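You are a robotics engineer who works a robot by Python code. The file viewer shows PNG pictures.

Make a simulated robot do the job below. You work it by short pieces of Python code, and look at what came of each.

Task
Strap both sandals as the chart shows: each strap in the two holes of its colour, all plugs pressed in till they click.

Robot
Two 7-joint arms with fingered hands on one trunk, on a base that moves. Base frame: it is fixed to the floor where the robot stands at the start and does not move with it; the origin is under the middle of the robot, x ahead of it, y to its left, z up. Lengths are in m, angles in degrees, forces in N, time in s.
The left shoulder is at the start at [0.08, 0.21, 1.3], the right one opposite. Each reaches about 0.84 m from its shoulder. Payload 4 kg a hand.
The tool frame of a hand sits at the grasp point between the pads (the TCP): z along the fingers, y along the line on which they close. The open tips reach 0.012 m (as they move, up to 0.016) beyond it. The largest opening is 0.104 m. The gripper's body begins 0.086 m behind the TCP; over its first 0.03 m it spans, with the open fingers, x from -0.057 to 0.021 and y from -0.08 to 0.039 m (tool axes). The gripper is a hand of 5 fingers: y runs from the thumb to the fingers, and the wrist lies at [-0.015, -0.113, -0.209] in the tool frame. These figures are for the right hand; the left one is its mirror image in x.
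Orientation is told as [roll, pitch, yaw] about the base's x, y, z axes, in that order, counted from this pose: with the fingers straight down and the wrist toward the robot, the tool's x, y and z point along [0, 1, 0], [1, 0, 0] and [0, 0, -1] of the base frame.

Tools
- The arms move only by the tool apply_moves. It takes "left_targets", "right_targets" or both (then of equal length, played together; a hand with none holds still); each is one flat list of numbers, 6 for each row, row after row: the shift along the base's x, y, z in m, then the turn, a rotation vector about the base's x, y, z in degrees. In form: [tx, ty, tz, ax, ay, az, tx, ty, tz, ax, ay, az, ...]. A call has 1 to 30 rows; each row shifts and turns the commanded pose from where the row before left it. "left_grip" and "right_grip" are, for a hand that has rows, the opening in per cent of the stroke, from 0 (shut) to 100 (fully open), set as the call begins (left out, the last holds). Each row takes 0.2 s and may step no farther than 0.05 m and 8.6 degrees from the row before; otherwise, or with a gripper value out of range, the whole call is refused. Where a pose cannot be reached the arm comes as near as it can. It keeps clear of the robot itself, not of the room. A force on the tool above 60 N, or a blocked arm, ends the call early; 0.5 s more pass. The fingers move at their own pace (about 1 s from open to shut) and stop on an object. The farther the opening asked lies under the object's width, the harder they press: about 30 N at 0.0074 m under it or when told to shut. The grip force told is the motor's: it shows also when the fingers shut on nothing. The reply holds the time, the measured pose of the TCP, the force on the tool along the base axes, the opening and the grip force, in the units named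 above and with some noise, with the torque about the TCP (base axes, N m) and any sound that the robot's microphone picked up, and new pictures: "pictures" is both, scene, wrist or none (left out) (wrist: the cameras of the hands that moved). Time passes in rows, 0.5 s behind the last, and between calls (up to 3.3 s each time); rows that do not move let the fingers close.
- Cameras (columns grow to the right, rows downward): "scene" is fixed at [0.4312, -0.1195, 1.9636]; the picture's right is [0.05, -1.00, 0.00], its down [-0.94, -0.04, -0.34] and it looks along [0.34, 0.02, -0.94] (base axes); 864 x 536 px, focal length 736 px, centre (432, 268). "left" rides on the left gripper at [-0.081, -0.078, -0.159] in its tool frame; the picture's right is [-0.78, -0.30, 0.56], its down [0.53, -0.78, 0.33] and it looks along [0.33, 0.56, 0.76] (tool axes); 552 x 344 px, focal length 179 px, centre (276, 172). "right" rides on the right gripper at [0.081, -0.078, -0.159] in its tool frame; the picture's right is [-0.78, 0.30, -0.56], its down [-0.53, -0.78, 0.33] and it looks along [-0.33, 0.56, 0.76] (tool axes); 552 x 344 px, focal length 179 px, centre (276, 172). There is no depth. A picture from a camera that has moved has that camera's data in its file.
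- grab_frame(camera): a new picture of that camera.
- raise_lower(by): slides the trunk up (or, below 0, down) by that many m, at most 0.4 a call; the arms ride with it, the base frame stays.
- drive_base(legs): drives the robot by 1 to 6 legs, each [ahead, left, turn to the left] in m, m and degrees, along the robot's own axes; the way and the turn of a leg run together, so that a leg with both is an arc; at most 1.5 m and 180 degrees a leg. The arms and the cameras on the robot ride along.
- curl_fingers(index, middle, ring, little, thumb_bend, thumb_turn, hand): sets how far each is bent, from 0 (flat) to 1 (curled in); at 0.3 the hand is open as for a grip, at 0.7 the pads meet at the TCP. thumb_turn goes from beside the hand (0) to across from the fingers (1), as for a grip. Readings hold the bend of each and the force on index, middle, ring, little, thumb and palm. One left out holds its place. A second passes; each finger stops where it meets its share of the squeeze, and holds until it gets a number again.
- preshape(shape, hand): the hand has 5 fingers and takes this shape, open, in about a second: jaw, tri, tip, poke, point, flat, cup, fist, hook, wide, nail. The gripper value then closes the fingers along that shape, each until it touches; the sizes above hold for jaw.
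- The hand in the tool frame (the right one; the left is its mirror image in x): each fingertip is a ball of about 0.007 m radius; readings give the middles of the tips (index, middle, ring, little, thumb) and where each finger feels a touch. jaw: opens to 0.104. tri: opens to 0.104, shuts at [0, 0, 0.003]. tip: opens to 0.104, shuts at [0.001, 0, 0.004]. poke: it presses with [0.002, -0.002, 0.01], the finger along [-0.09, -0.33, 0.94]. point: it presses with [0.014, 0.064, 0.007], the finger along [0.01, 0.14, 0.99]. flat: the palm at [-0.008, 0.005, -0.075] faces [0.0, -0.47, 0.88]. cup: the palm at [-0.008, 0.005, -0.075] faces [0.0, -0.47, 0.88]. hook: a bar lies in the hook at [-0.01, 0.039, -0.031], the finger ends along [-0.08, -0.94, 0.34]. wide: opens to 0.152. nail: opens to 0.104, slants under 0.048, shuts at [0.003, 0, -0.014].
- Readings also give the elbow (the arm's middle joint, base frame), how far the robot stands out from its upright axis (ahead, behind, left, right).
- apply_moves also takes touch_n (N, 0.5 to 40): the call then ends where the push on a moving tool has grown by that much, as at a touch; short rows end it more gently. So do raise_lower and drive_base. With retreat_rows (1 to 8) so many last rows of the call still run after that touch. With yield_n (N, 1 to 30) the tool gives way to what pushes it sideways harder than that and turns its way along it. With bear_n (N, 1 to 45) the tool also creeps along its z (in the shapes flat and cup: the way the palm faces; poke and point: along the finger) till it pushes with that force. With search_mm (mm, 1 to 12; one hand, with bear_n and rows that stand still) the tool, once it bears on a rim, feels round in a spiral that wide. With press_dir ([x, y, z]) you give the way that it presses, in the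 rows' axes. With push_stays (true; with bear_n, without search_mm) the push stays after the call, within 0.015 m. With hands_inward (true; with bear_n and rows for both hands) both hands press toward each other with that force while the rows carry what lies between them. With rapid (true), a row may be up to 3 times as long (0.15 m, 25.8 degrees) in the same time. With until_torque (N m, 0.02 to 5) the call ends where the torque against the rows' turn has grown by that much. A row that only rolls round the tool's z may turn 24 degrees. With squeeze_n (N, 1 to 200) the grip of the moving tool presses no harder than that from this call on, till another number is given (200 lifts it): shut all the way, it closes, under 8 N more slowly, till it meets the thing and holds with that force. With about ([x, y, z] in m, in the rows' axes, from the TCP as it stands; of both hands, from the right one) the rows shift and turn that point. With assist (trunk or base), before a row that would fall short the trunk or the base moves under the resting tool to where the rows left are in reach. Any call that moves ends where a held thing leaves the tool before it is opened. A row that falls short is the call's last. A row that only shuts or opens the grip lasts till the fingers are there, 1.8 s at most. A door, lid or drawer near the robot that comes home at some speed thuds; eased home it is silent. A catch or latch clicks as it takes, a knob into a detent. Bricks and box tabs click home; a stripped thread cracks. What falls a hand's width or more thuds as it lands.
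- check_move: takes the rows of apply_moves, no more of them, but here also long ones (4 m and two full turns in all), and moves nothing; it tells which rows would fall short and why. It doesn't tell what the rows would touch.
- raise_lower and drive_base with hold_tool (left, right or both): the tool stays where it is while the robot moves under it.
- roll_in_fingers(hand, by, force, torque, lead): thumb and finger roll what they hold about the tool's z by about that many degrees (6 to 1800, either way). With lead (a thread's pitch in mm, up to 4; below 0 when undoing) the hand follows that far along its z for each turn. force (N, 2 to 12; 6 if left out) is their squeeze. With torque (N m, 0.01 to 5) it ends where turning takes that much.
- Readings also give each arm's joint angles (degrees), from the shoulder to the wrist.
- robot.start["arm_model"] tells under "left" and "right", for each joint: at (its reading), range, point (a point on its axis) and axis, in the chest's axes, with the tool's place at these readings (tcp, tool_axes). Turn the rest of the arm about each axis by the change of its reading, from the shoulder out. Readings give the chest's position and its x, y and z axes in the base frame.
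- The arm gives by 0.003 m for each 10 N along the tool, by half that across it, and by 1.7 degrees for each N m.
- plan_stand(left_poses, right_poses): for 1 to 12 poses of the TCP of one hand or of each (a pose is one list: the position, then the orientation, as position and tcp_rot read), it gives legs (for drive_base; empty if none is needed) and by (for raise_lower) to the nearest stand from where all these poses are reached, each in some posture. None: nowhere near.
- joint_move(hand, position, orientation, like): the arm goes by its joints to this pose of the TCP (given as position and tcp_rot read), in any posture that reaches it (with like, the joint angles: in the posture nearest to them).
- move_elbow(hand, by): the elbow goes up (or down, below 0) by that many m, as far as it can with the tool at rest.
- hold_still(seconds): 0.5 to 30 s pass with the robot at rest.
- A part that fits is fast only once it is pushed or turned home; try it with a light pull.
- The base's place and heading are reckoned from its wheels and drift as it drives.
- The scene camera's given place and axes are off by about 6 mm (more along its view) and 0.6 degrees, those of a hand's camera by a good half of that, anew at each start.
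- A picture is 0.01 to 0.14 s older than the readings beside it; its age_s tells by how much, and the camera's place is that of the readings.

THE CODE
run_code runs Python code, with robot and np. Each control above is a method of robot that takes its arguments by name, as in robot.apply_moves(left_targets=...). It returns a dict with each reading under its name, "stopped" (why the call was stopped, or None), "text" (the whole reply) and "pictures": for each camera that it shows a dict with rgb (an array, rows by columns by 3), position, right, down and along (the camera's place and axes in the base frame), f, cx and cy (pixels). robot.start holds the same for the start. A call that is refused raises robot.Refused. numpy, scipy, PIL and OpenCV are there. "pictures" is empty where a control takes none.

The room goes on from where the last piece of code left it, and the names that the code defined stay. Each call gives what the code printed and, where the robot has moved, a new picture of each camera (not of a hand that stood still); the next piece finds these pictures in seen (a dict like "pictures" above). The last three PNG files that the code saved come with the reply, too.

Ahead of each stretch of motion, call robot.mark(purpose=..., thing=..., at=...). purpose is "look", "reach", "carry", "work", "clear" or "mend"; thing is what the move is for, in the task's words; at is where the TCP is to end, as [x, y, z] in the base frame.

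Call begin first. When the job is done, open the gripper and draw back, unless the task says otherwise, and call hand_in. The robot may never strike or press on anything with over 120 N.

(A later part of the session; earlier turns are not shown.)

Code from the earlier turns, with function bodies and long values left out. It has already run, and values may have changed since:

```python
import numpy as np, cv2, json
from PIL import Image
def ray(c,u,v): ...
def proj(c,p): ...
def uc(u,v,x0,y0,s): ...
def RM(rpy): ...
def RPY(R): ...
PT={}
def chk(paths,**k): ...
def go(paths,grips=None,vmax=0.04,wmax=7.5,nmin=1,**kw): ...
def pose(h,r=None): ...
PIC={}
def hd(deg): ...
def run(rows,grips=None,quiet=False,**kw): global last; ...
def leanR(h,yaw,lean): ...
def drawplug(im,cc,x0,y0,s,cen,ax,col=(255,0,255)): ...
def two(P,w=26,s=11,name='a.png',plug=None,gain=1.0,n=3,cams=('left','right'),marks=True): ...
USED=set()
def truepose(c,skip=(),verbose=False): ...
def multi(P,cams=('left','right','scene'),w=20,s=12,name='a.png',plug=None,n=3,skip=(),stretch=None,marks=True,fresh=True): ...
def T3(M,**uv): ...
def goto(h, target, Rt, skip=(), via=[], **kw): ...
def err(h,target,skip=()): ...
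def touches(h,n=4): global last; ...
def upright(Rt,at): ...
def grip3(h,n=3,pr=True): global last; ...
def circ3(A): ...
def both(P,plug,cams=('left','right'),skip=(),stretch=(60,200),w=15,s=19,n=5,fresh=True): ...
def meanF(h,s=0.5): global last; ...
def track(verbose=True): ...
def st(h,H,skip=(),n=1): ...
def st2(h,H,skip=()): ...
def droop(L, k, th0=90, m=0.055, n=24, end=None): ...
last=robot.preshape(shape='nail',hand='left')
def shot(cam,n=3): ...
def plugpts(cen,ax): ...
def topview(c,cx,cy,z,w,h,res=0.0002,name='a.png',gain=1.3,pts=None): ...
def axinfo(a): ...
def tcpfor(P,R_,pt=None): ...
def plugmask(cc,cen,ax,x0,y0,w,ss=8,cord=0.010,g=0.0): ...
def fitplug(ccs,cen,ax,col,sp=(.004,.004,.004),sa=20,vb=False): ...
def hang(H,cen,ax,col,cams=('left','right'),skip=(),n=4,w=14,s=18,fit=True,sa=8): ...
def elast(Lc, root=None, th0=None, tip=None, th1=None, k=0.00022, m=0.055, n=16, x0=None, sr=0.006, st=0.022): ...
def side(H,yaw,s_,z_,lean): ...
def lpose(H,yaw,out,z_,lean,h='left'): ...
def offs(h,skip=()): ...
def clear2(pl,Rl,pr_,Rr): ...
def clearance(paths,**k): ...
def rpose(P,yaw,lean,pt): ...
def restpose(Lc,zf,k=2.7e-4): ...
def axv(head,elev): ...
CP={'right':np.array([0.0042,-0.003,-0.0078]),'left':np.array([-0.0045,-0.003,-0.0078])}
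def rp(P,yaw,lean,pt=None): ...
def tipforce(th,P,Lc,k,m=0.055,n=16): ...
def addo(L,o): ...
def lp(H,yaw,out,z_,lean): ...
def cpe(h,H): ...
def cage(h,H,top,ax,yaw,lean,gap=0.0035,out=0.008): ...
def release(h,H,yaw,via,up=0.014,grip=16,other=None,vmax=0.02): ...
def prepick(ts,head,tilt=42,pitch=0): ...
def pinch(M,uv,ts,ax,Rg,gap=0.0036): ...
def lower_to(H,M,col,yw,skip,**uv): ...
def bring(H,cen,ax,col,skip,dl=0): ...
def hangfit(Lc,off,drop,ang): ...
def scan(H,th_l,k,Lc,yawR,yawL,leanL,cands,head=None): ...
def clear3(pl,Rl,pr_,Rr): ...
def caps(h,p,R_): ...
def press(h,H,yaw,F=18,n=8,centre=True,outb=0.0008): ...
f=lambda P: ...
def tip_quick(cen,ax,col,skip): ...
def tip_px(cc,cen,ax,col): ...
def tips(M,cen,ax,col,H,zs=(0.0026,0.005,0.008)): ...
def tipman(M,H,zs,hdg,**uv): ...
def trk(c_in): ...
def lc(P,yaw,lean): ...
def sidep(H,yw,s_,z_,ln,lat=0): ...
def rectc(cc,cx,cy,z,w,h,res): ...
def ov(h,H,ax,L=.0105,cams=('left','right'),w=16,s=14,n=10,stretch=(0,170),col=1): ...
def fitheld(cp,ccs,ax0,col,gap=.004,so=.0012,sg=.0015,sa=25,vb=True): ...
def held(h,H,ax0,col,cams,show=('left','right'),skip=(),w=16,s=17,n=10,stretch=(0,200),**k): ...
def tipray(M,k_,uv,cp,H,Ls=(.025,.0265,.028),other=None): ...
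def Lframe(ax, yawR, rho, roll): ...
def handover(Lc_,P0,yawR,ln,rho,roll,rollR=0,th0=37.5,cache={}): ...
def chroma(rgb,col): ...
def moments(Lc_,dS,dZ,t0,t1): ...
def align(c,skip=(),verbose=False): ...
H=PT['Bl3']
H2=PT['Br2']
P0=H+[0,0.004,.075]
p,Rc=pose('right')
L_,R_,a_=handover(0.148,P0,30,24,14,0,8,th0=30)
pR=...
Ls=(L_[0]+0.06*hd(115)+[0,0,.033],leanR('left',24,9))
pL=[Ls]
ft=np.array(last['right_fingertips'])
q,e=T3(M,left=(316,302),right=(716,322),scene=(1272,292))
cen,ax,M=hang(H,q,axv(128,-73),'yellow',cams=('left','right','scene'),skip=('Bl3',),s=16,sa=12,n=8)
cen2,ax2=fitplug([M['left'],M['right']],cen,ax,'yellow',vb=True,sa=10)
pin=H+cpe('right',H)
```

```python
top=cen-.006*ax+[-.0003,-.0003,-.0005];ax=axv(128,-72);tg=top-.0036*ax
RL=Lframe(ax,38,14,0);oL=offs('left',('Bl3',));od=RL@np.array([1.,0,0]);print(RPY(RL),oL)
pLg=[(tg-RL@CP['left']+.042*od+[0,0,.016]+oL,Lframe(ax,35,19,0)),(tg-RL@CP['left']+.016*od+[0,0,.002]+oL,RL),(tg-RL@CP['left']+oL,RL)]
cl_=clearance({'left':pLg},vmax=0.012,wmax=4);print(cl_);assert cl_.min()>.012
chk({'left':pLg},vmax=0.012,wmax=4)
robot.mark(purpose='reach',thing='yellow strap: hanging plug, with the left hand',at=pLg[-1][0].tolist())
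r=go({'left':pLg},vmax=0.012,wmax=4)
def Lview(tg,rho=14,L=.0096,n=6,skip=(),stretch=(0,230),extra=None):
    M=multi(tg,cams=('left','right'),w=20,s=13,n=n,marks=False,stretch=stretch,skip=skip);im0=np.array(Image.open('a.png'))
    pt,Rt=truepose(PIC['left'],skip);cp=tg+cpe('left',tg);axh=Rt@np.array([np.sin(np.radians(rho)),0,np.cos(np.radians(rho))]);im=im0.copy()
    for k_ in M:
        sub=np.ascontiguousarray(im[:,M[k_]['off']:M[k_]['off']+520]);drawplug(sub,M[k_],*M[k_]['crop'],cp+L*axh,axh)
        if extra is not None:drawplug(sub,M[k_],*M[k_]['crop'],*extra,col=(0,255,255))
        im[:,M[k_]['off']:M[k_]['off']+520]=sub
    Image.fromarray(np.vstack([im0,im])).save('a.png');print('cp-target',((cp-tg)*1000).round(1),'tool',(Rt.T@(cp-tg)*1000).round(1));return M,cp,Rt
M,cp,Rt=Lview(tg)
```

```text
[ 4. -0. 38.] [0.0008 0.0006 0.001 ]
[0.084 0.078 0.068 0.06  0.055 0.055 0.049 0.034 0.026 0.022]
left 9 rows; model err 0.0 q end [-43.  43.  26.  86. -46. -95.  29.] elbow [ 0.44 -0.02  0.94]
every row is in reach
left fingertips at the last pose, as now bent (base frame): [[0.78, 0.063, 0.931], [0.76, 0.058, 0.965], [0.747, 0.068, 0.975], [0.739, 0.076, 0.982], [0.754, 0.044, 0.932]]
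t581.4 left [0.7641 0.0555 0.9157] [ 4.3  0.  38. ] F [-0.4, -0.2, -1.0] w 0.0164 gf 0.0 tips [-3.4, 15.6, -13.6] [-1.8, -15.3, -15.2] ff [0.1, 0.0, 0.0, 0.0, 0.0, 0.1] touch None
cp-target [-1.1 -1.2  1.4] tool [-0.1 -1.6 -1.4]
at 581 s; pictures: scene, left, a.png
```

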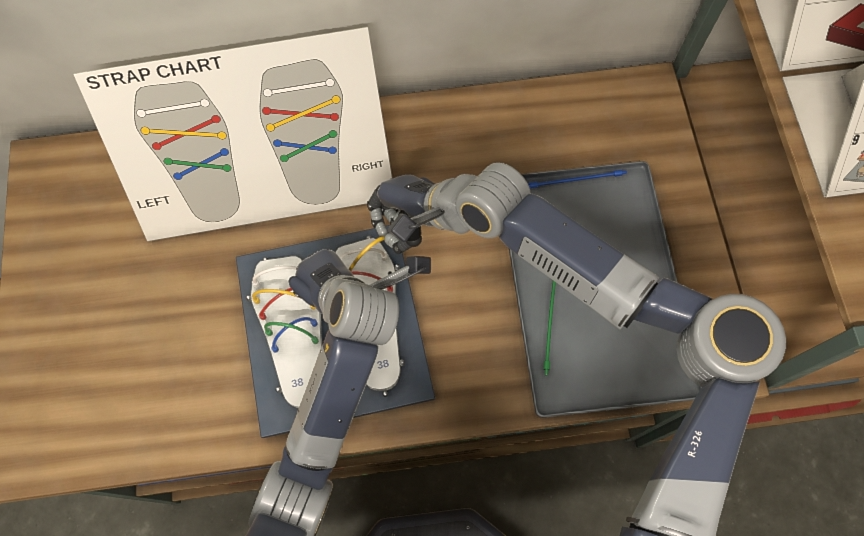

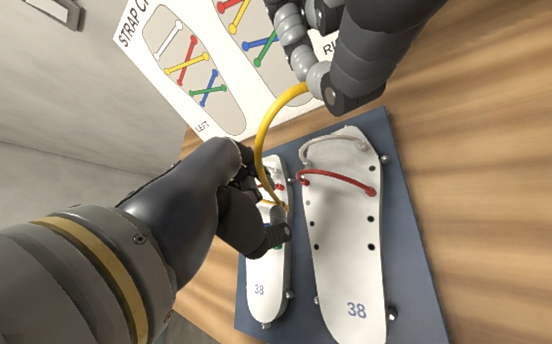

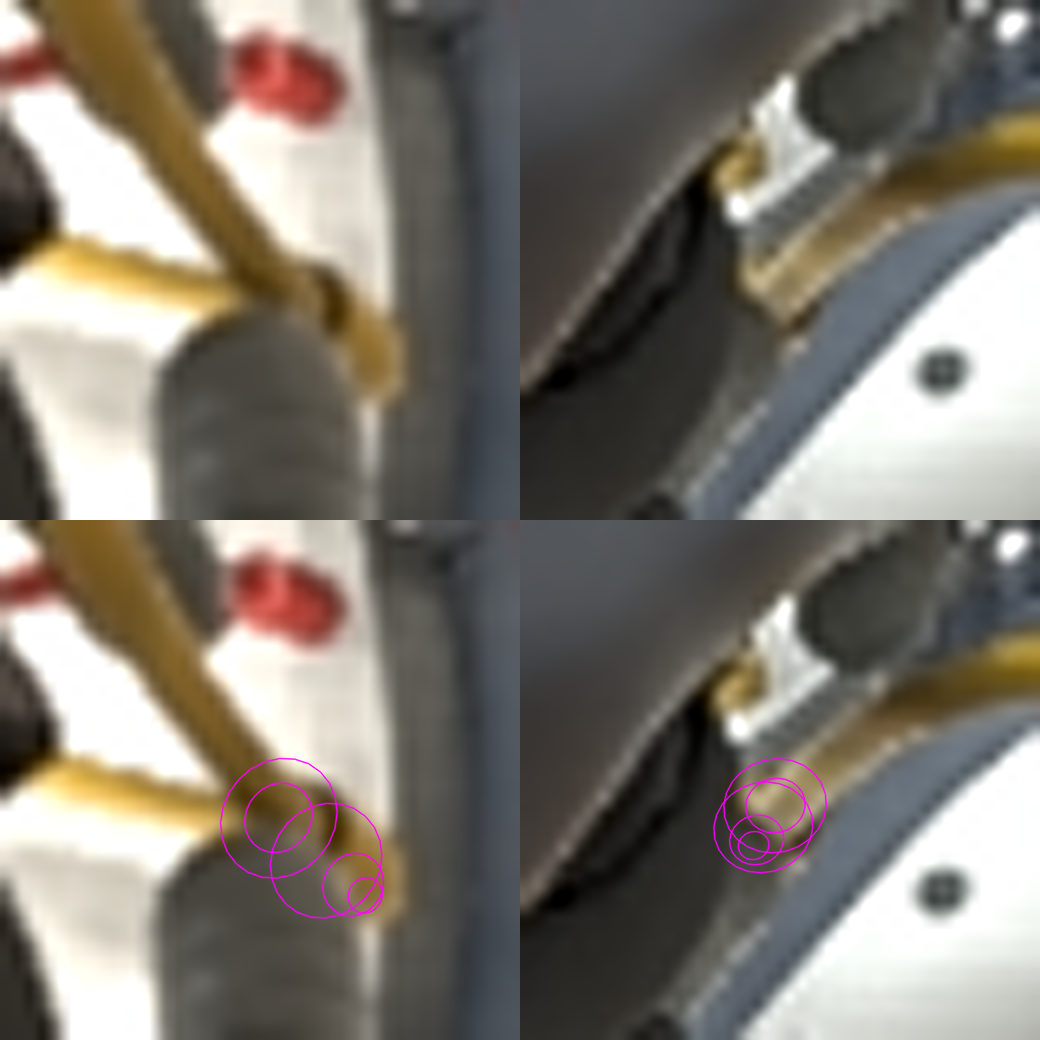

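```python
d=Rt@np.array([0,-.0003,.0016])
r=run({'left':[np.r_[d,0,0,0]]+[[0]*6]*2},grips={'left':0},squeeze_n=3)
M,cp,Rt=Lview(tg)
for s_,z_,ln in ((-.08,.06,40),(-.08,.075,35),(-.085,.085,30),(-.09,.08,30),(-.09,.07,38)):
    for yR in (15,25):
        Rp=rp(H+s_*hd(124.5)+[0,0,z_],yR,ln)
        print(s_,z_,ln,yR,moments(.138,-s_,.031-z_,32+ln,-87) if yR==15 else '',[round(float(clear2(*lc(H+[0,0,.022],yL,lL),*Rp)),3) for yL,lL in ((38,12),(38,6),(32,8))])
```

```text
t582.5 left [0.7656 0.0569 0.9139] [ 4.2  0.  38. ] F [0.13, 0.11, 0.27] w 0.0 gf 3.0 tips [-4.2, 4.8, -11.8] [-2.2, -10.0, -14.0] ff [0.1, 0.1, 0.0, 0.1, 0.1, 0.1] touch None
cp-target [-0.7 -0.3 -0.3] tool [ 0.2 -0.7  0.3]
-0.08 0.06 40 15 (np.float64(-1.1), np.float64(0.0), np.float64(0.033)) [0.017, 0.011, 0.016]
-0.08 0.06 40 25  [0.028, 0.019, 0.027]
-0.08 0.075 35 15 (np.float64(-1.8), np.float64(0.1), np.float64(0.025)) [0.022, 0.022, 0.024]
-0.08 0.075 35 25  [0.03, 0.027, 0.031]
-0.085 0.085 30 15 (np.float64(-2.5), np.float64(-0.4), np.float64(0.018)) [0.03, 0.016, 0.031]
-0.085 0.085 30 25  [0.034, 0.028, 0.036]
-0.09 0.08 30 15 (np.float64(-2.5), np.float64(-0.8), np.float64(0.019)) [0.026, 0.022, 0.029]
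-0.09 0.08 30 25  [0.032, 0.031, 0.034]
-0.09 0.07 38 15 (np.float64(-2.4), np.float64(-0.9), np.float64(0.024)) [0.028, 0.023, 0.028]
-0.09 0.07 38 25  [0.038, 0.03, 0.038]
at 583 s; pictures: scene, left, a.png
```

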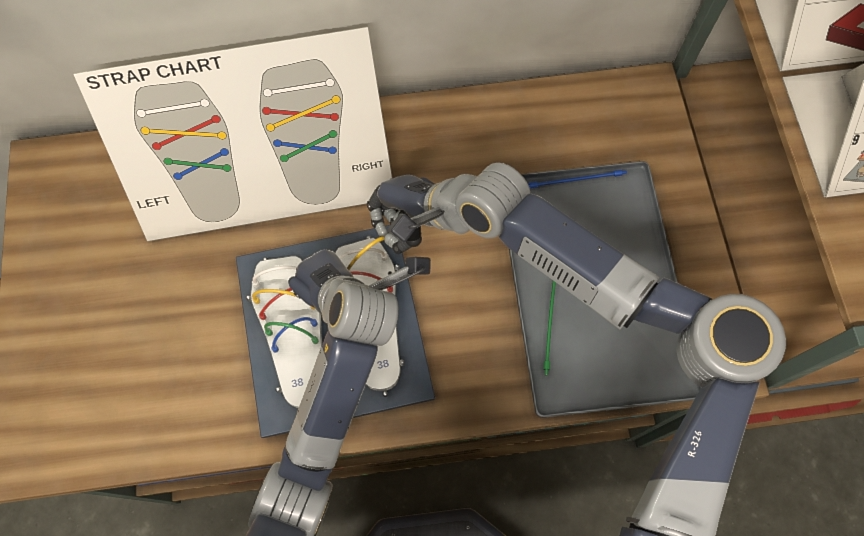

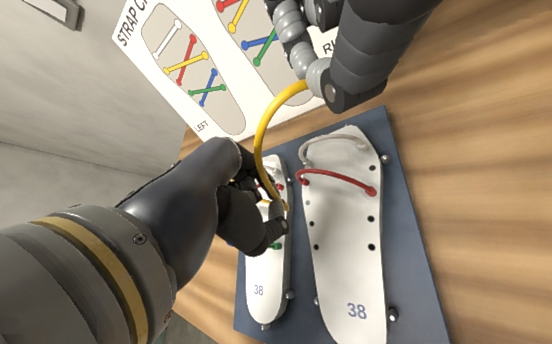

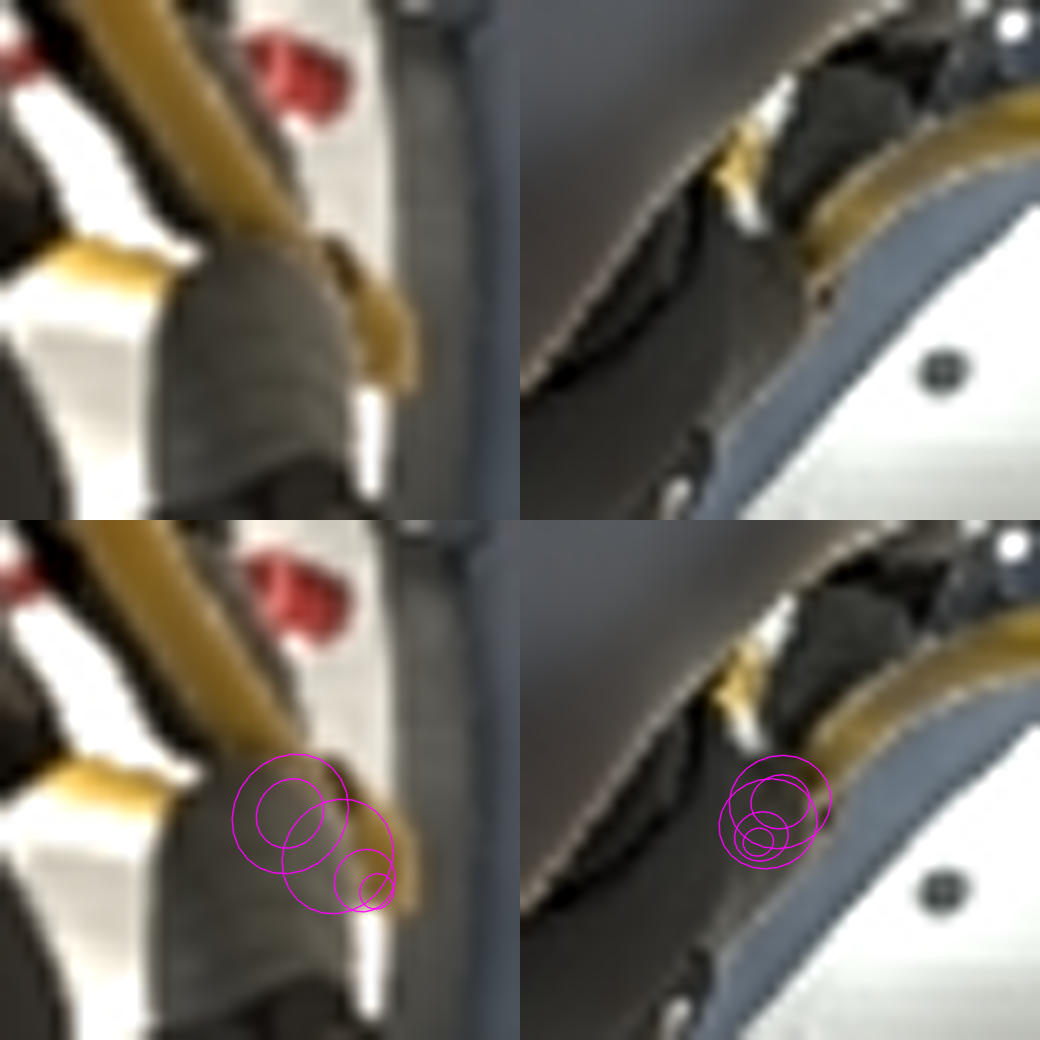

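```python
oL=offs('left');oR=offs('right');yL=36
pL=addo([lc(H+[-.005,-.003,.055],37,3),lc(H+[0,0,.0345],yL,9)],oL)
pR=addo([rp(H-.088*hd(126)+[0,0,.112],32,31),rp(H-.086*hd(124.5)+[0,0,.069],25,38)],oR)
cl_=clearance({'left':pL,'right':pR},vmax=0.013,wmax=4);print(cl_);assert cl_.min()>.012
robot.mark(purpose='carry',thing='yellow strap plug to hole (right sandal)',at=pL[-1][0].tolist())
r=go({'left':pL,'right':pR},vmax=0.013,wmax=4)
pt,Rt=truepose(PIC['left']);axh=Rt@np.array([np.sin(np.radians(10)),0,np.cos(np.radians(10))]);print(axinfo(axh))
M=ov('left',H,axh,L=.0115,s=17,stretch=(20,240))
```

```text
[0.024 0.024 0.026 0.03  0.032 0.026 0.023 0.022 0.022]
t585.1 left [0.7775 0.0612 0.8775] [-9.  -0.3 36.3] F [0.2, -0.5, 0.0] w 0.0 gf 3.0 tips [-3.9, 5.4, -13.9] [-2.2, -10.0, -14.0] ff [0.0, 0.0, 0.1, 0.0, 0.0, 0.0] touch None
t585.1 right [ 0.8249 -0.0076  0.9124] [38.2 -0.  25.3] F [0.2, 0.2, -0.1] w 0.0 gf 2.5 tips [3.8, 4.9, -12.6] [1.7, -9.6, -15.5] ff [0.0, 0.0, 0.1, 0.1, 1.0, 0.0] touch [None, None, None, None, [-0.9, -3.8, -6.3]]
heading 112 elev -89
cord point [ 0.6 -0.7 34.6] model tip [ 0.5 -0.2  7.1]
at 585 s; pictures: scene, right, left, a.png
```

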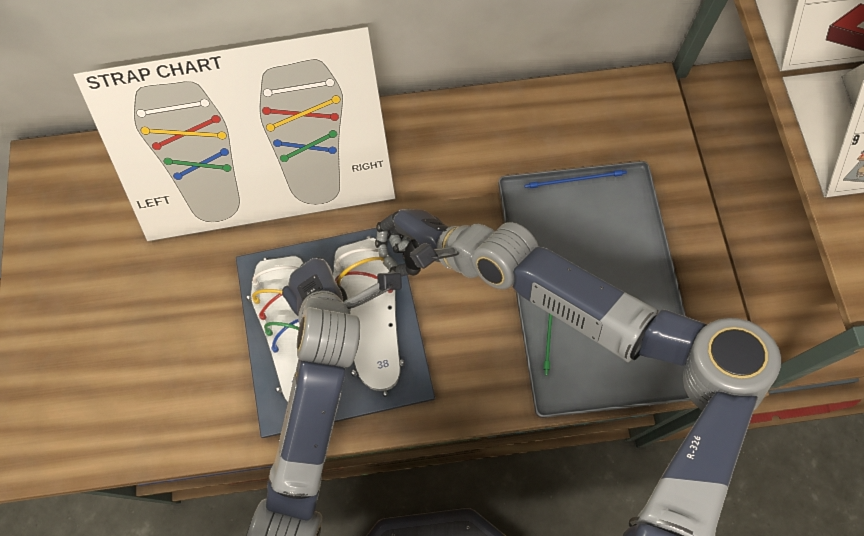

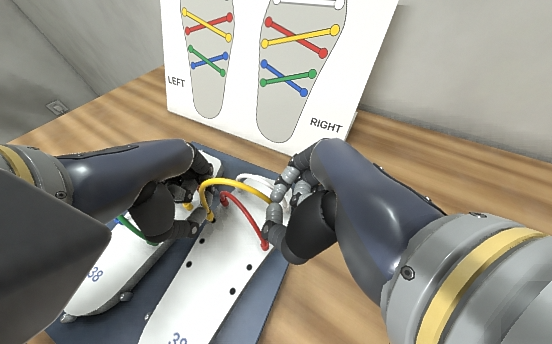

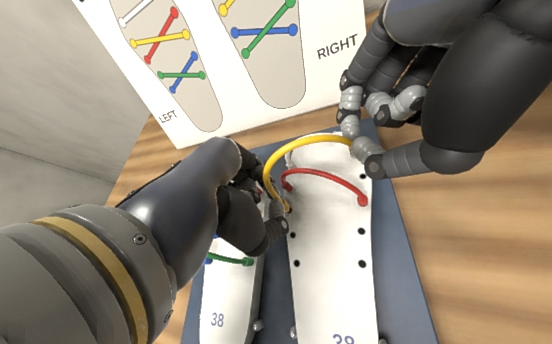

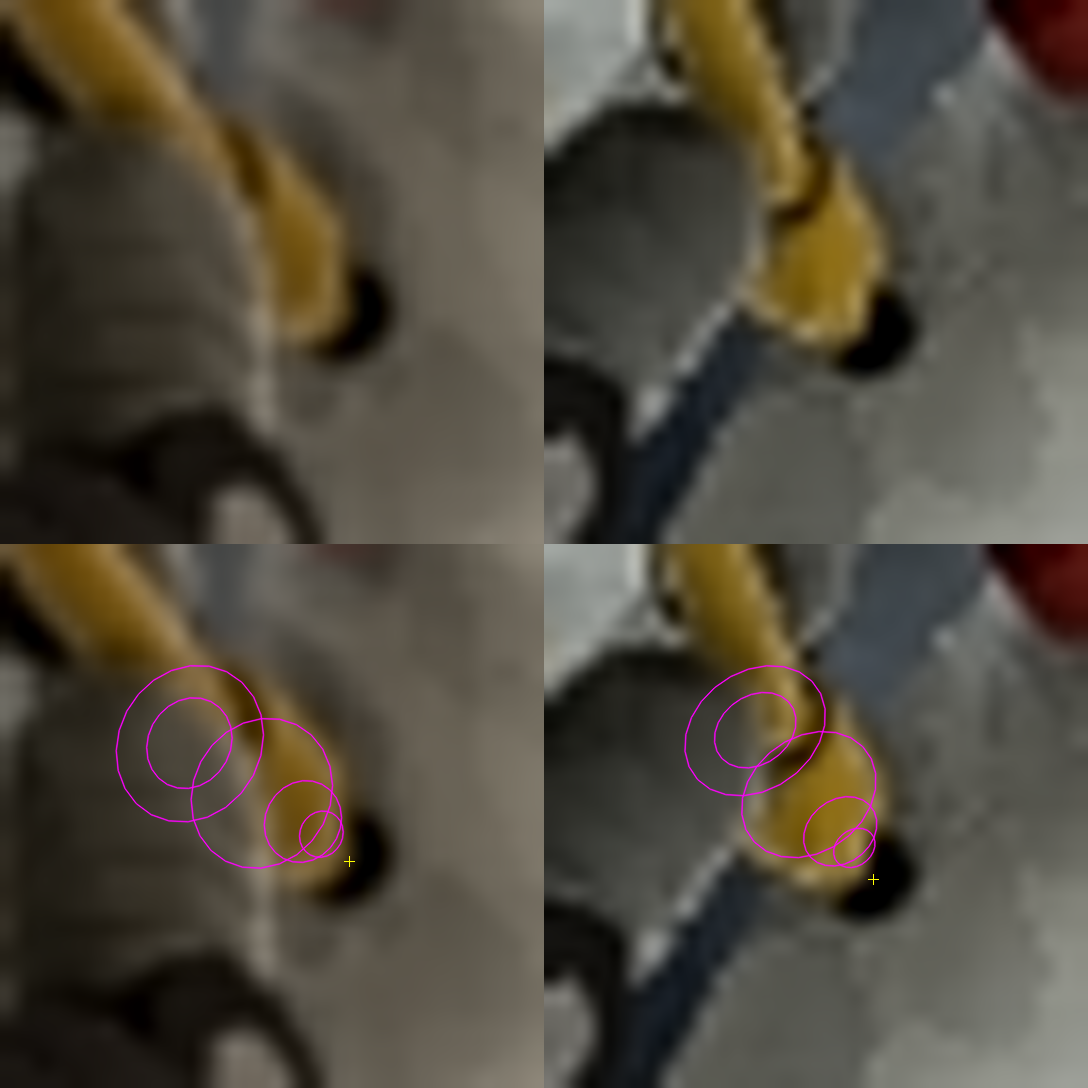

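```python
qb,e1=T3(M,left=(272,268),right=(816,268));qt,e2=T3(M,left=(203,190),right=(778,178));qp,e3=T3(M,left=(315,332),right=(840,335))
print((qt-H)*1000,e2,(qb-H)*1000,e1,(qp-H)*1000,e3);a_=(qp-qt)/np.linalg.norm(qp-qt);print(axinfo(a_),np.linalg.norm(qp-qt))
cen=(qt+qb)/2
M=both(H+[0,0,.012],(cen,a_),stretch=(20,240),w=16,s=17,fresh=False);print((cen+.016*a_-H)*1000)
```

```text
[ 2.0517  0.5505 25.7625] [0.0002, 0.0002] [ 0.1034  0.5198 12.8511] [0.0, 0.0] [-1.6757  1.9836  0.2896] [0.0002, 0.0002]
heading 159 elev -81 0.025784031862285114
[-1.2354  1.4245  3.4999]
at 585 s; pictures: a.png
```

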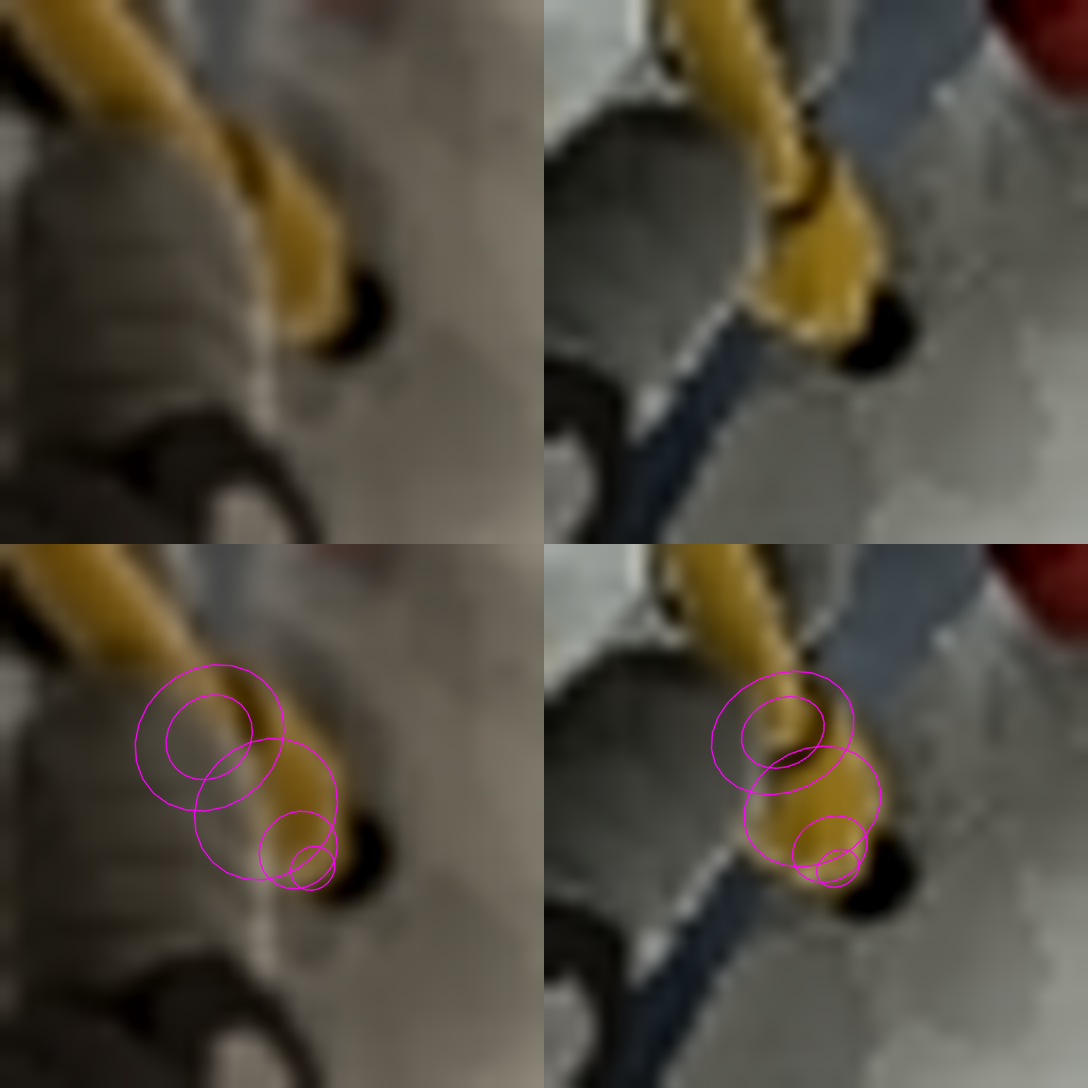

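```python
r=run({'left':[[.0007,-.0007,-.0005,0,0,0],[.0005,-.0006,-.001,0,0,0]]+[[0,0,-.0016,0,0,0]]*3+[[-.001,.0003,-.0004,0,0,0]]*2},touch_n=3.0)
M=multi(H+[0,0,.010],cams=('left','right'),n=8,w=16,s=17,marks=False);print(cpe('left',H)*1000,last['left_ft_torque'])
M=both(H+[0,0,.010],(H+[0,0,.013],axv(0,-90)),stretch=(20,240),w=16,s=17,fresh=False)
```

```text
t586.9 left [0.7767 0.0613 0.8693] [-9.1 -0.2 36.3] F [-0.3, 1.1, -0.1] w 0.0 gf 3.3 tips [-3.9, 5.4, -13.9] [-2.2, -10.0, -14.0] ff [0.0, 0.0, 0.1, 0.0, 0.0, 0.1] touch None
[ 0.0305 -1.1975 26.4657] [-0.01, 0.0, 0.0]
at 587 s; pictures: scene, left, a.png
```

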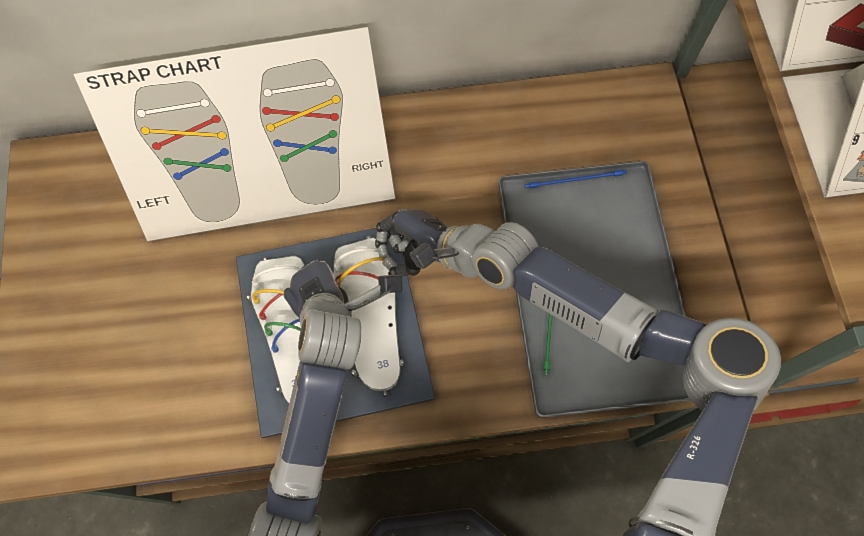

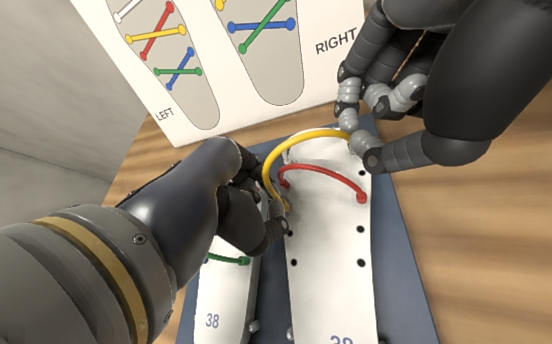

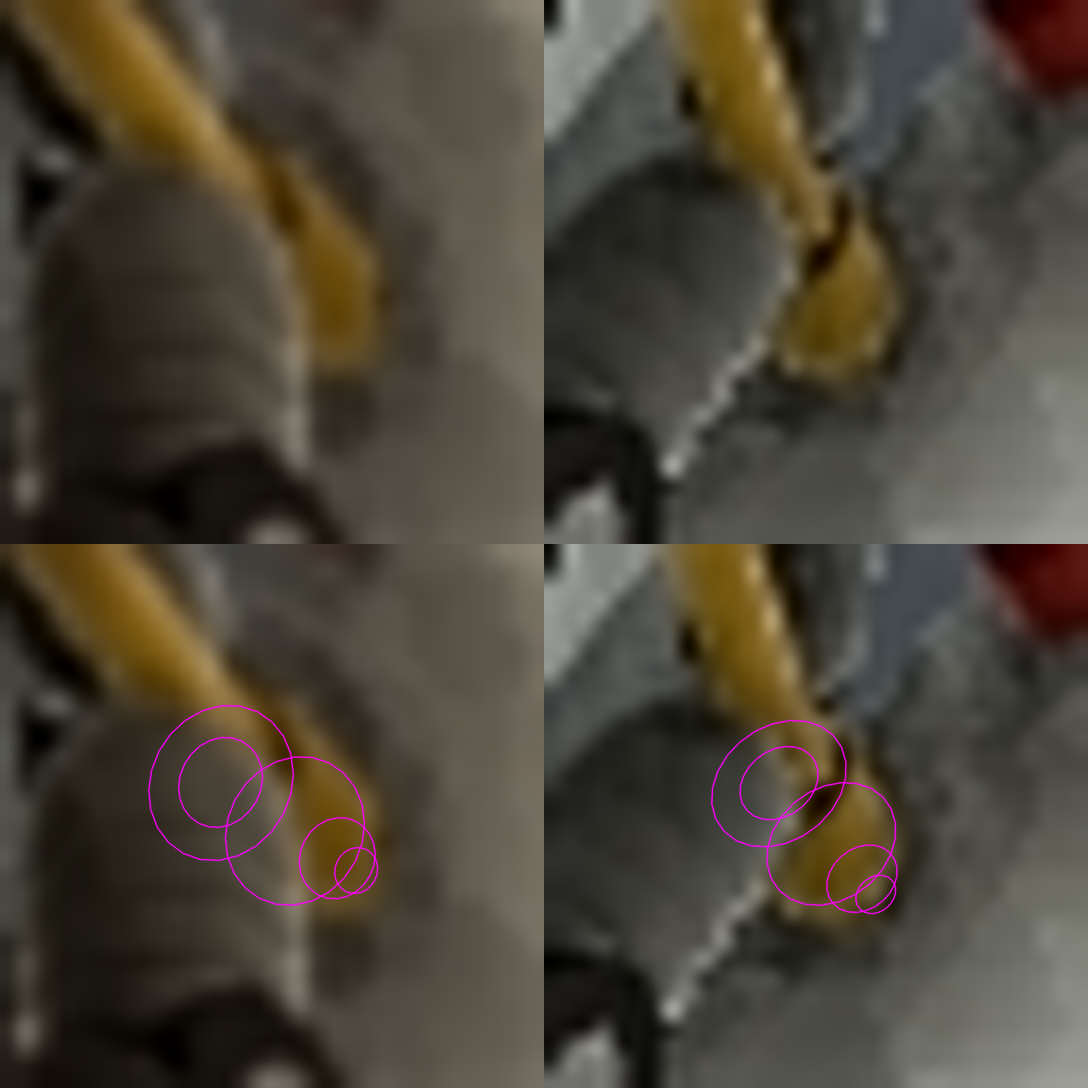

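```python
qt,e=T3(M,left=(238,228),right=(803,232));print((qt-H)*1000,e)
robot.mark(purpose='work',thing='yellow strap plug (right sandal): press in',at=(pose('left')[0]-[0,0,.012]).tolist())
r=run({'left':[[-.0012,.0006,-.0015,0,0,0]]+[[0]*6]*8},bear_n=20,press_dir=[0,0,-1]);print(cpe('left',H)*1000,last['left_contact_force'],last['left_ft_torque'])
```

```text
[ 1.5289  0.8005 15.7325] [0.0002, 0.0002]
t589.0 left [0.7763 0.0614 0.855 ] [-9.5 -1.  36.2] F [-1.54, 0.82, 12.97] w 0.0025 gf 3.2 tips [-4.9, 5.0, -15.0] [-2.2, -9.6, -17.5] ff [2.7, 0.0, 0.0, 0.0, 10.6, 0.1] touch [[-0.9, 0.1, -9.3], None, None, None, [-1.2, -4.7, -10.2]]
   >>  {'heard': 'snap'}
[-0.0879 -0.1614 12.3075] [-3.2, 0.7, 18.7] [-0.02, 0.01, 0.01]
at 589 s; pictures: scene, left
```

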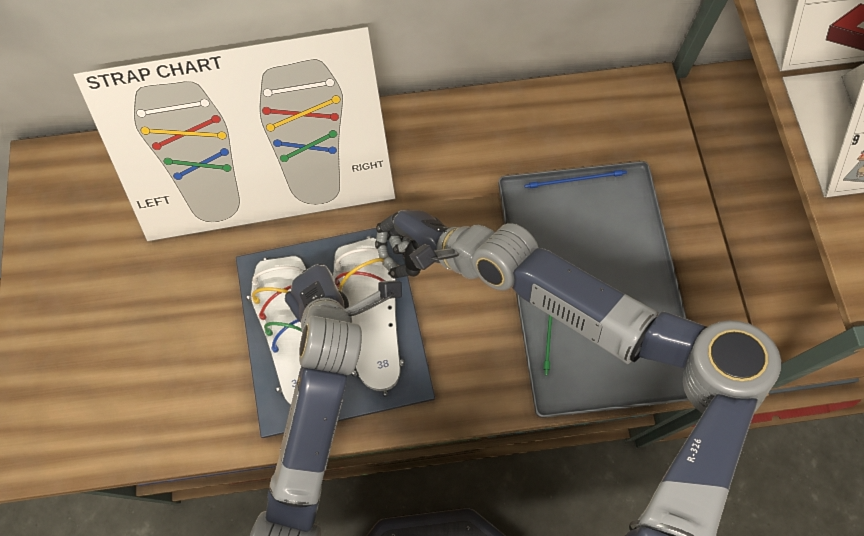

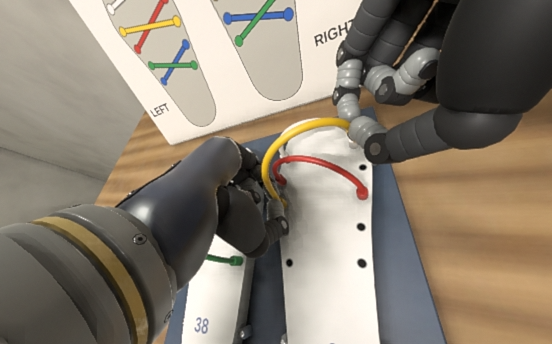

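```python
USED.add('Bl3') if isinstance(USED,set) else USED.append('Bl3')
oR=offs('right');y2=12
RR=RM([42,3,14]);tR=(tcpfor(H2+[-.003,.004,.042],RR,CP['right'])+oR,RR)
Ls=lc([0.785,0.135,0.958],8,12)
robot.mark(purpose='work',thing='yellow strap plug (light pull check)',at=(pose('left')[0]+[0,0,.005]).tolist())
run({'left':[[-.0006,0,.006,0,0,0]]*2+[[0,0,.001,0,0,0]]},quiet=True);print('pull',cpe('left',H)*1000,last['left_contact_force'])
p,Rc=pose('left');od=hd(yL+90)
pL=[(p+.004*od+[0,0,.002],Rc),(p+.013*od+[0,0,.018],Rc),lc(H+.022*od+[0,0,.066],33,9),lc([0.768,0.098,0.952],22,11),Ls]
pR=[(pose('right')[0]*.7+tR[0]*.3,RM([39,1,22])),tR]
cl_=clearance({'left':pL,'right':pR},vmax=0.016);print(cl_);assert cl_.min()>.012
robot.mark(purpose='carry',thing='yellow strap: second plug to hole (left hand lets go)',at=tR[0].tolist())
r=go({'left':pL,'right':pR},grips={'left':16},vmax=0.016)
track()
H2=PT['Br2'];M=multi(H2+[0,0,.018],cams=('left','right'),n=10,w=18,s=15,marks=False,stretch=(20,240));cp=H2+cpe('right',H2);print((cp-H2)*1000)
for k_ in M:print(k_,((proj(M[k_],cp)-M[k_]['crop'][:2])*15+[M[k_]['off'],0]).round())
```

```text
pull [-1.5341 -1.4738 14.557 ] [-0.2, -0.3, 3.1]
[0.035 0.035 0.029 0.027 0.03  0.044 0.063 0.082 0.101 0.121 0.132]
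t592.2 left [0.7855 0.1389 0.9484] [-12.   -0.1   7.8] F [-0.7, -0.2, -0.9] w 0.0167 gf 0.0 tips [-3.1, 16.9, -14.0] [-1.5, -15.7, -14.7] ff [0.0, 0.1, 0.0, 0.0, 0.0, 0.0] touch None
t592.2 right [ 0.826  -0.0094  0.8854] [41.9  3.  13.8] F [-0.3, 0.1, 0.2] w 0.0 gf 3.2 tips [3.8, 4.9, -12.6] [1.7, -9.6, -15.5] ff [0.1, 0.0, 0.0, 0.0, 0.9, 0.0] touch [None, None, None, None, [-0.9, -3.9, -7.2]]
A not seen
B 4 holes; shift [-0.7  1.6] turn 0.92; 
[-1.308   3.5193 42.1443]
left [287. 164.]
right [723. 131.]
at 592 s; pictures: scene, right, left, a.png
```

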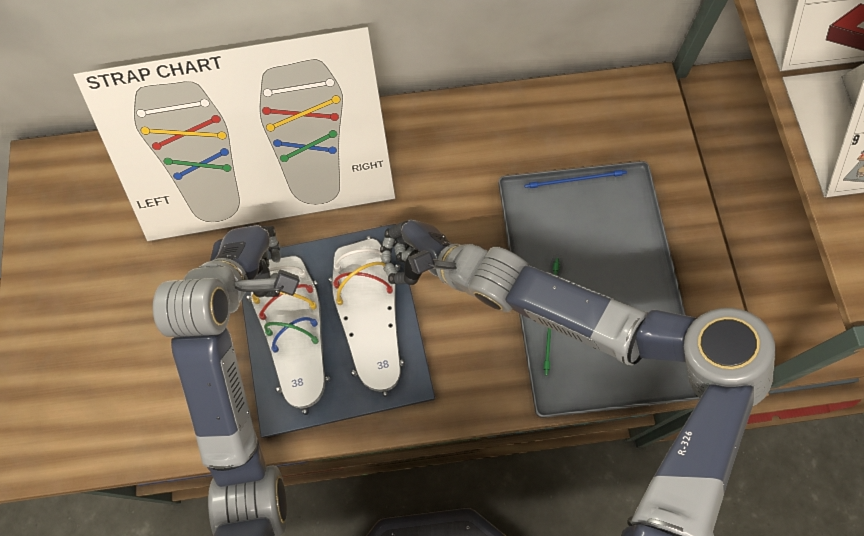

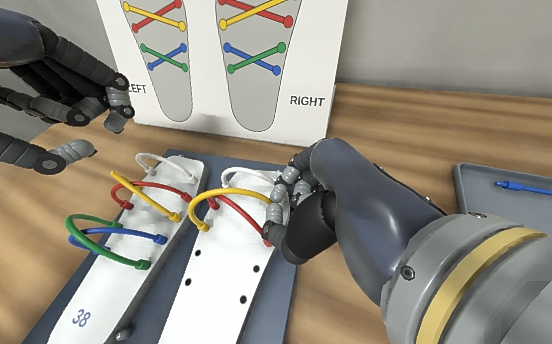

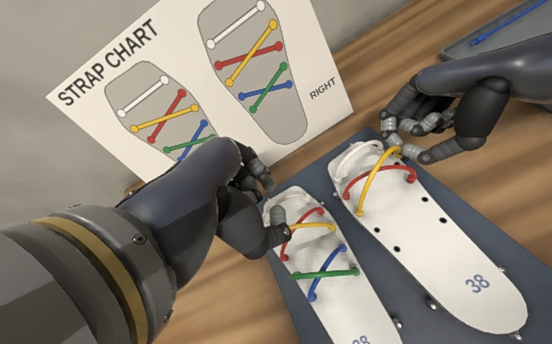

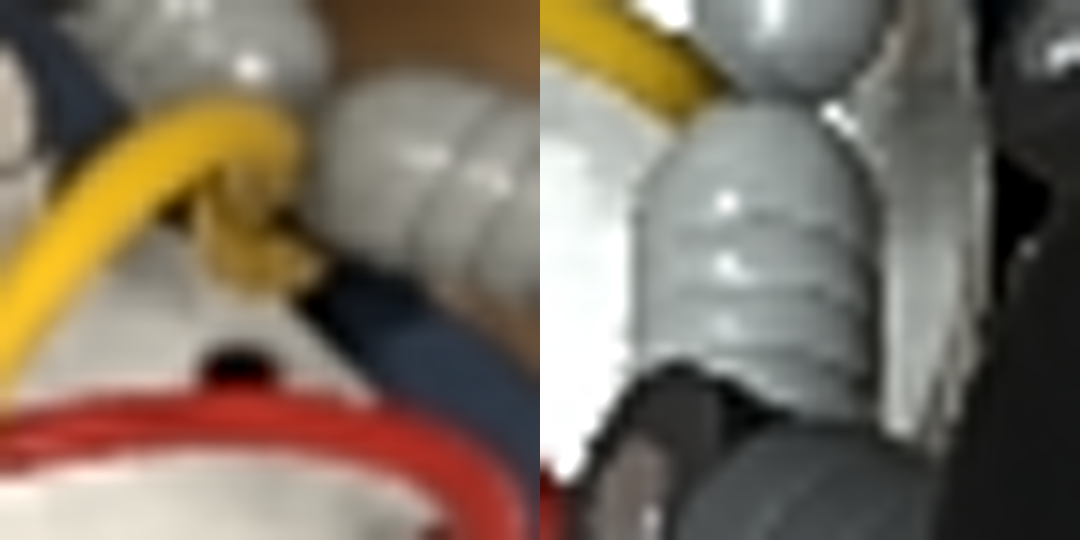

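```python
def endon(M,H2,uvt,uvb,h='right',k_='left',dt=.004,stretch=(10,200),w=14,s=19):
    cp=H2+cpe(h,H2);pt,Rt=truepose(PIC[h]);cq=cp+0.003*Rt[:,2];cl=M[k_]
    o,d=ray(cl,*uc(*uvt,*cl['crop']));o,d2=ray(cl,*uc(*uvb,*cl['crop']))
    top=o+((cq-o)@d+dt)*d;b=(top-o)@d2;bot=o+(b+np.sqrt(b*b-((top-o)@(top-o)-.012**2)))*d2;a_=(bot-top)/.012
    print('ray',d.round(2),'top-cp tool',(Rt.T@(top-cp)*1000).round(1),axinfo(a_),'tool',(Rt.T@a_).round(2),'tip-H2',((top+.022*a_-H2)*1000).round(1))
    M2=both(top+.008*a_,(top+.006*a_,a_),cams=('left','right'),stretch=stretch,w=w,s=s,fresh=False)
    return top+.006*a_,a_,Rt.T@a_,Rt.T@(top+.022*a_-pt)
cen,ax,a_tool,tip_tool=endon(M,H2,(262,212),(254,247))
```

```text
ray [ 0.4  -0.34 -0.85] top-cp tool [-3.5  0.2  5.5] heading -45 elev -73 tool [-0.82  0.2   0.54] tip-H2 [ 2.9  0.  14.6]
at 592 s; pictures: a.png
```

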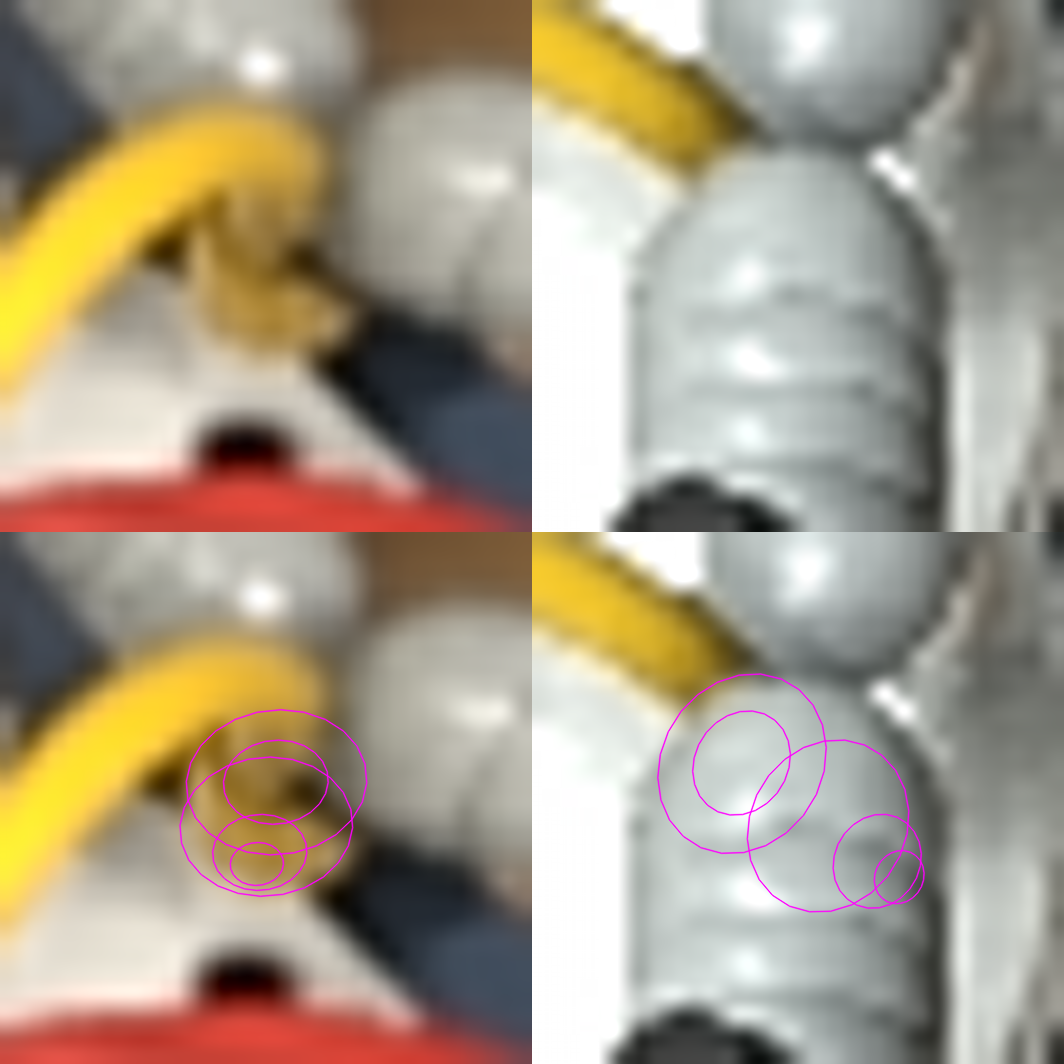

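```python
r=run({'right':[[-.0008,.0002,-.003,0,0,0],[-.0014,.0003,-.0055,0,0,0],[-.0008,.0001,-.003,0,0,0]]})
M=multi(H2+[0,0,.012],cams=('left','right'),n=10,w=14,s=19,marks=False)
pt,Rt=truepose(PIC['right']);ax=Rt@a_tool;tip=pt+Rt@tip_tool;print('model tip',(tip-H2)*1000,cpe('right',H2)*1000)
M=both(H2+[0,0,.012],(tip-.016*ax,ax),cams=('left','right'),stretch=(10,200),w=14,s=19,fresh=False)
for z in (0,3):print(z,((proj(M['left'],H2+[0,0,z*1e-3])-M['left']['crop'][:2])*19).round())
```

```text
t593.9 right [ 0.8216 -0.0088  0.8739] [41.9  3.1 13.9] F [-1.0, 0.3, 0.4] w 0.0 gf 3.1 tips [3.8, 4.9, -12.6] [1.7, -9.6, -15.5] ff [0.1, 0.0, 0.0, 0.1, 0.9, 0.0] touch [None, None, None, None, [-0.9, -4.3, -6.0]]
model tip [-0.325   1.3382  2.4981] [-4.5192  4.8569 30.0068]
0 [246. 361.]
3 [252. 342.]
at 594 s; pictures: scene, right, a.png
```

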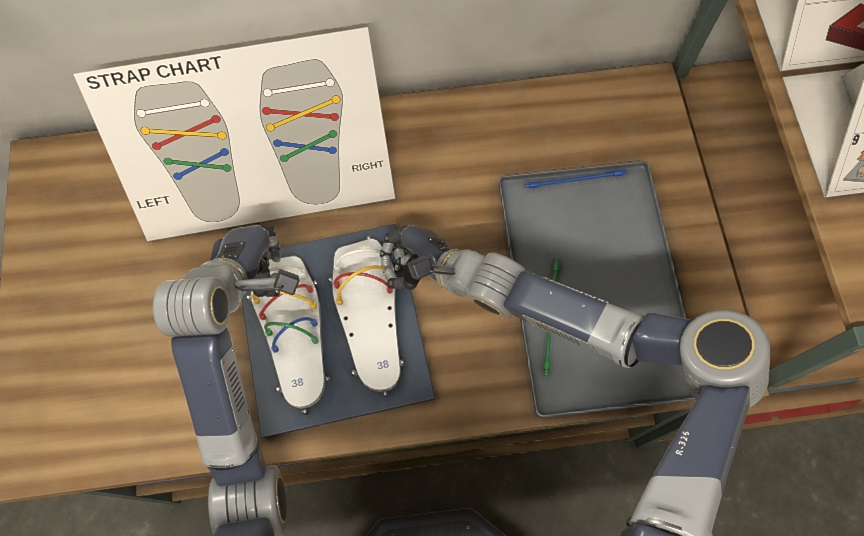

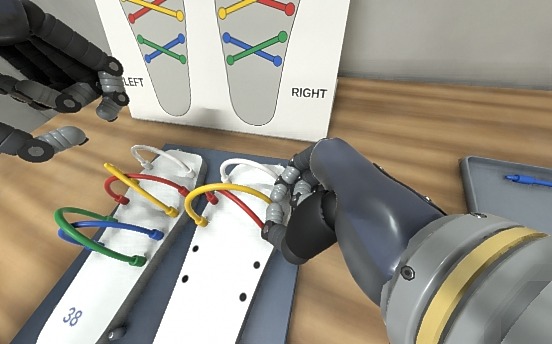

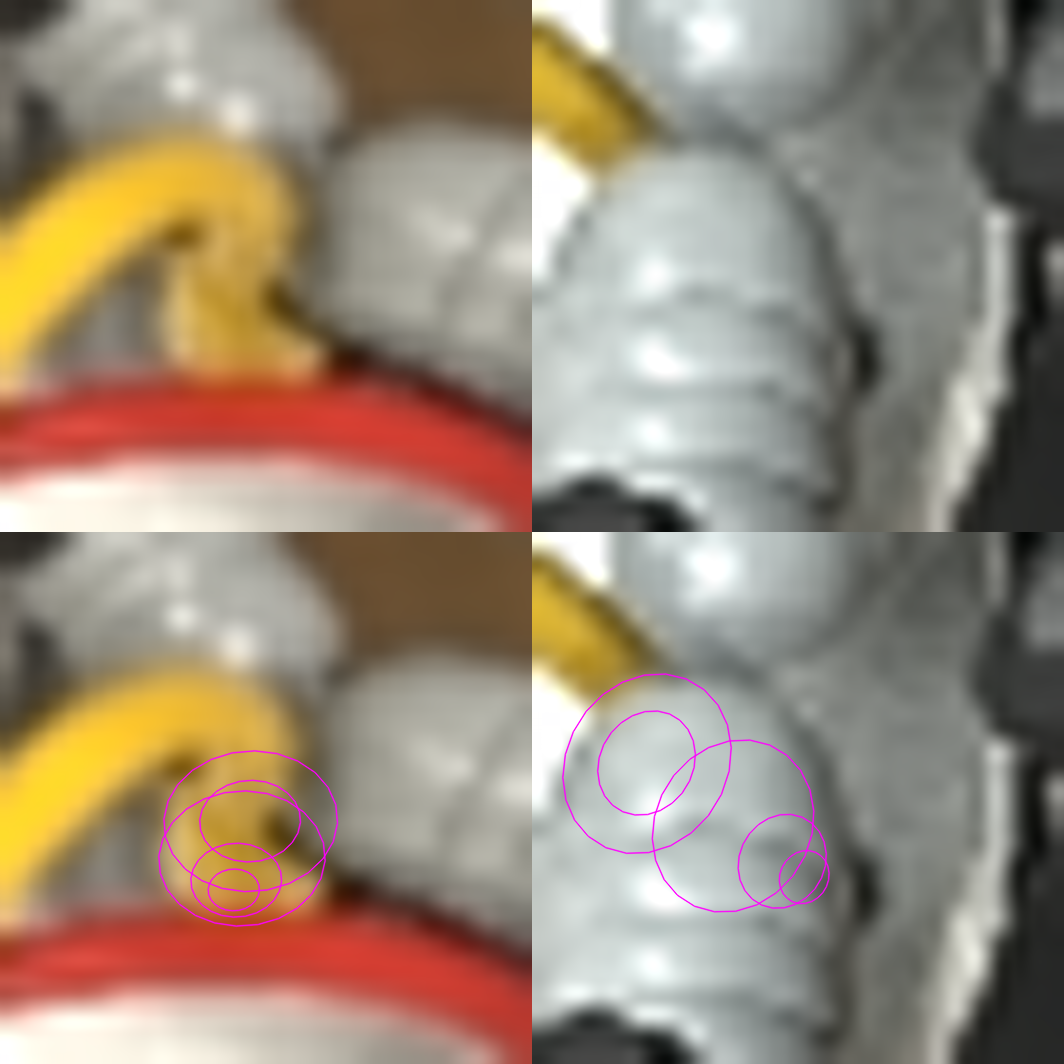

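```python
r=run({'right':[[.0006,-.0008,-.001,0,0,0]]+[[0,0,-.0015,0,0,0]]*4},touch_n=2.0)
M=multi(H2+[0,0,.012],cams=('left','right'),n=10,w=14,s=19,marks=False)
pt,Rt=truepose(PIC['right']);ax=Rt@a_tool;tip=pt+Rt@tip_tool;print('model tip',(tip-H2)*1000,cpe('right',H2)*1000)
M=both(H2+[0,0,.012],(tip-.016*ax,ax),cams=('left','right'),stretch=(10,200),w=14,s=19,fresh=False)
```

```text
t595.5 right [ 0.8226 -0.0088  0.8691] [41.9  3.1 13.8] F [-0.3, -0.3, -1.0] w 0.0 gf 3.2 tips [3.8, 4.9, -12.6] [1.7, -9.6, -15.5] ff [0.0, 0.0, 0.1, 0.1, 0.1, 0.0] touch None
   >> stopped in row 5 (right hand): the force on the tool changed by as much as was asked; the commanded pose now l {}
model tip [-0.3889  0.1466 -1.4532] [-4.5733  3.6481 26.0592]
at 595 s; pictures: scene, right, a.png
```

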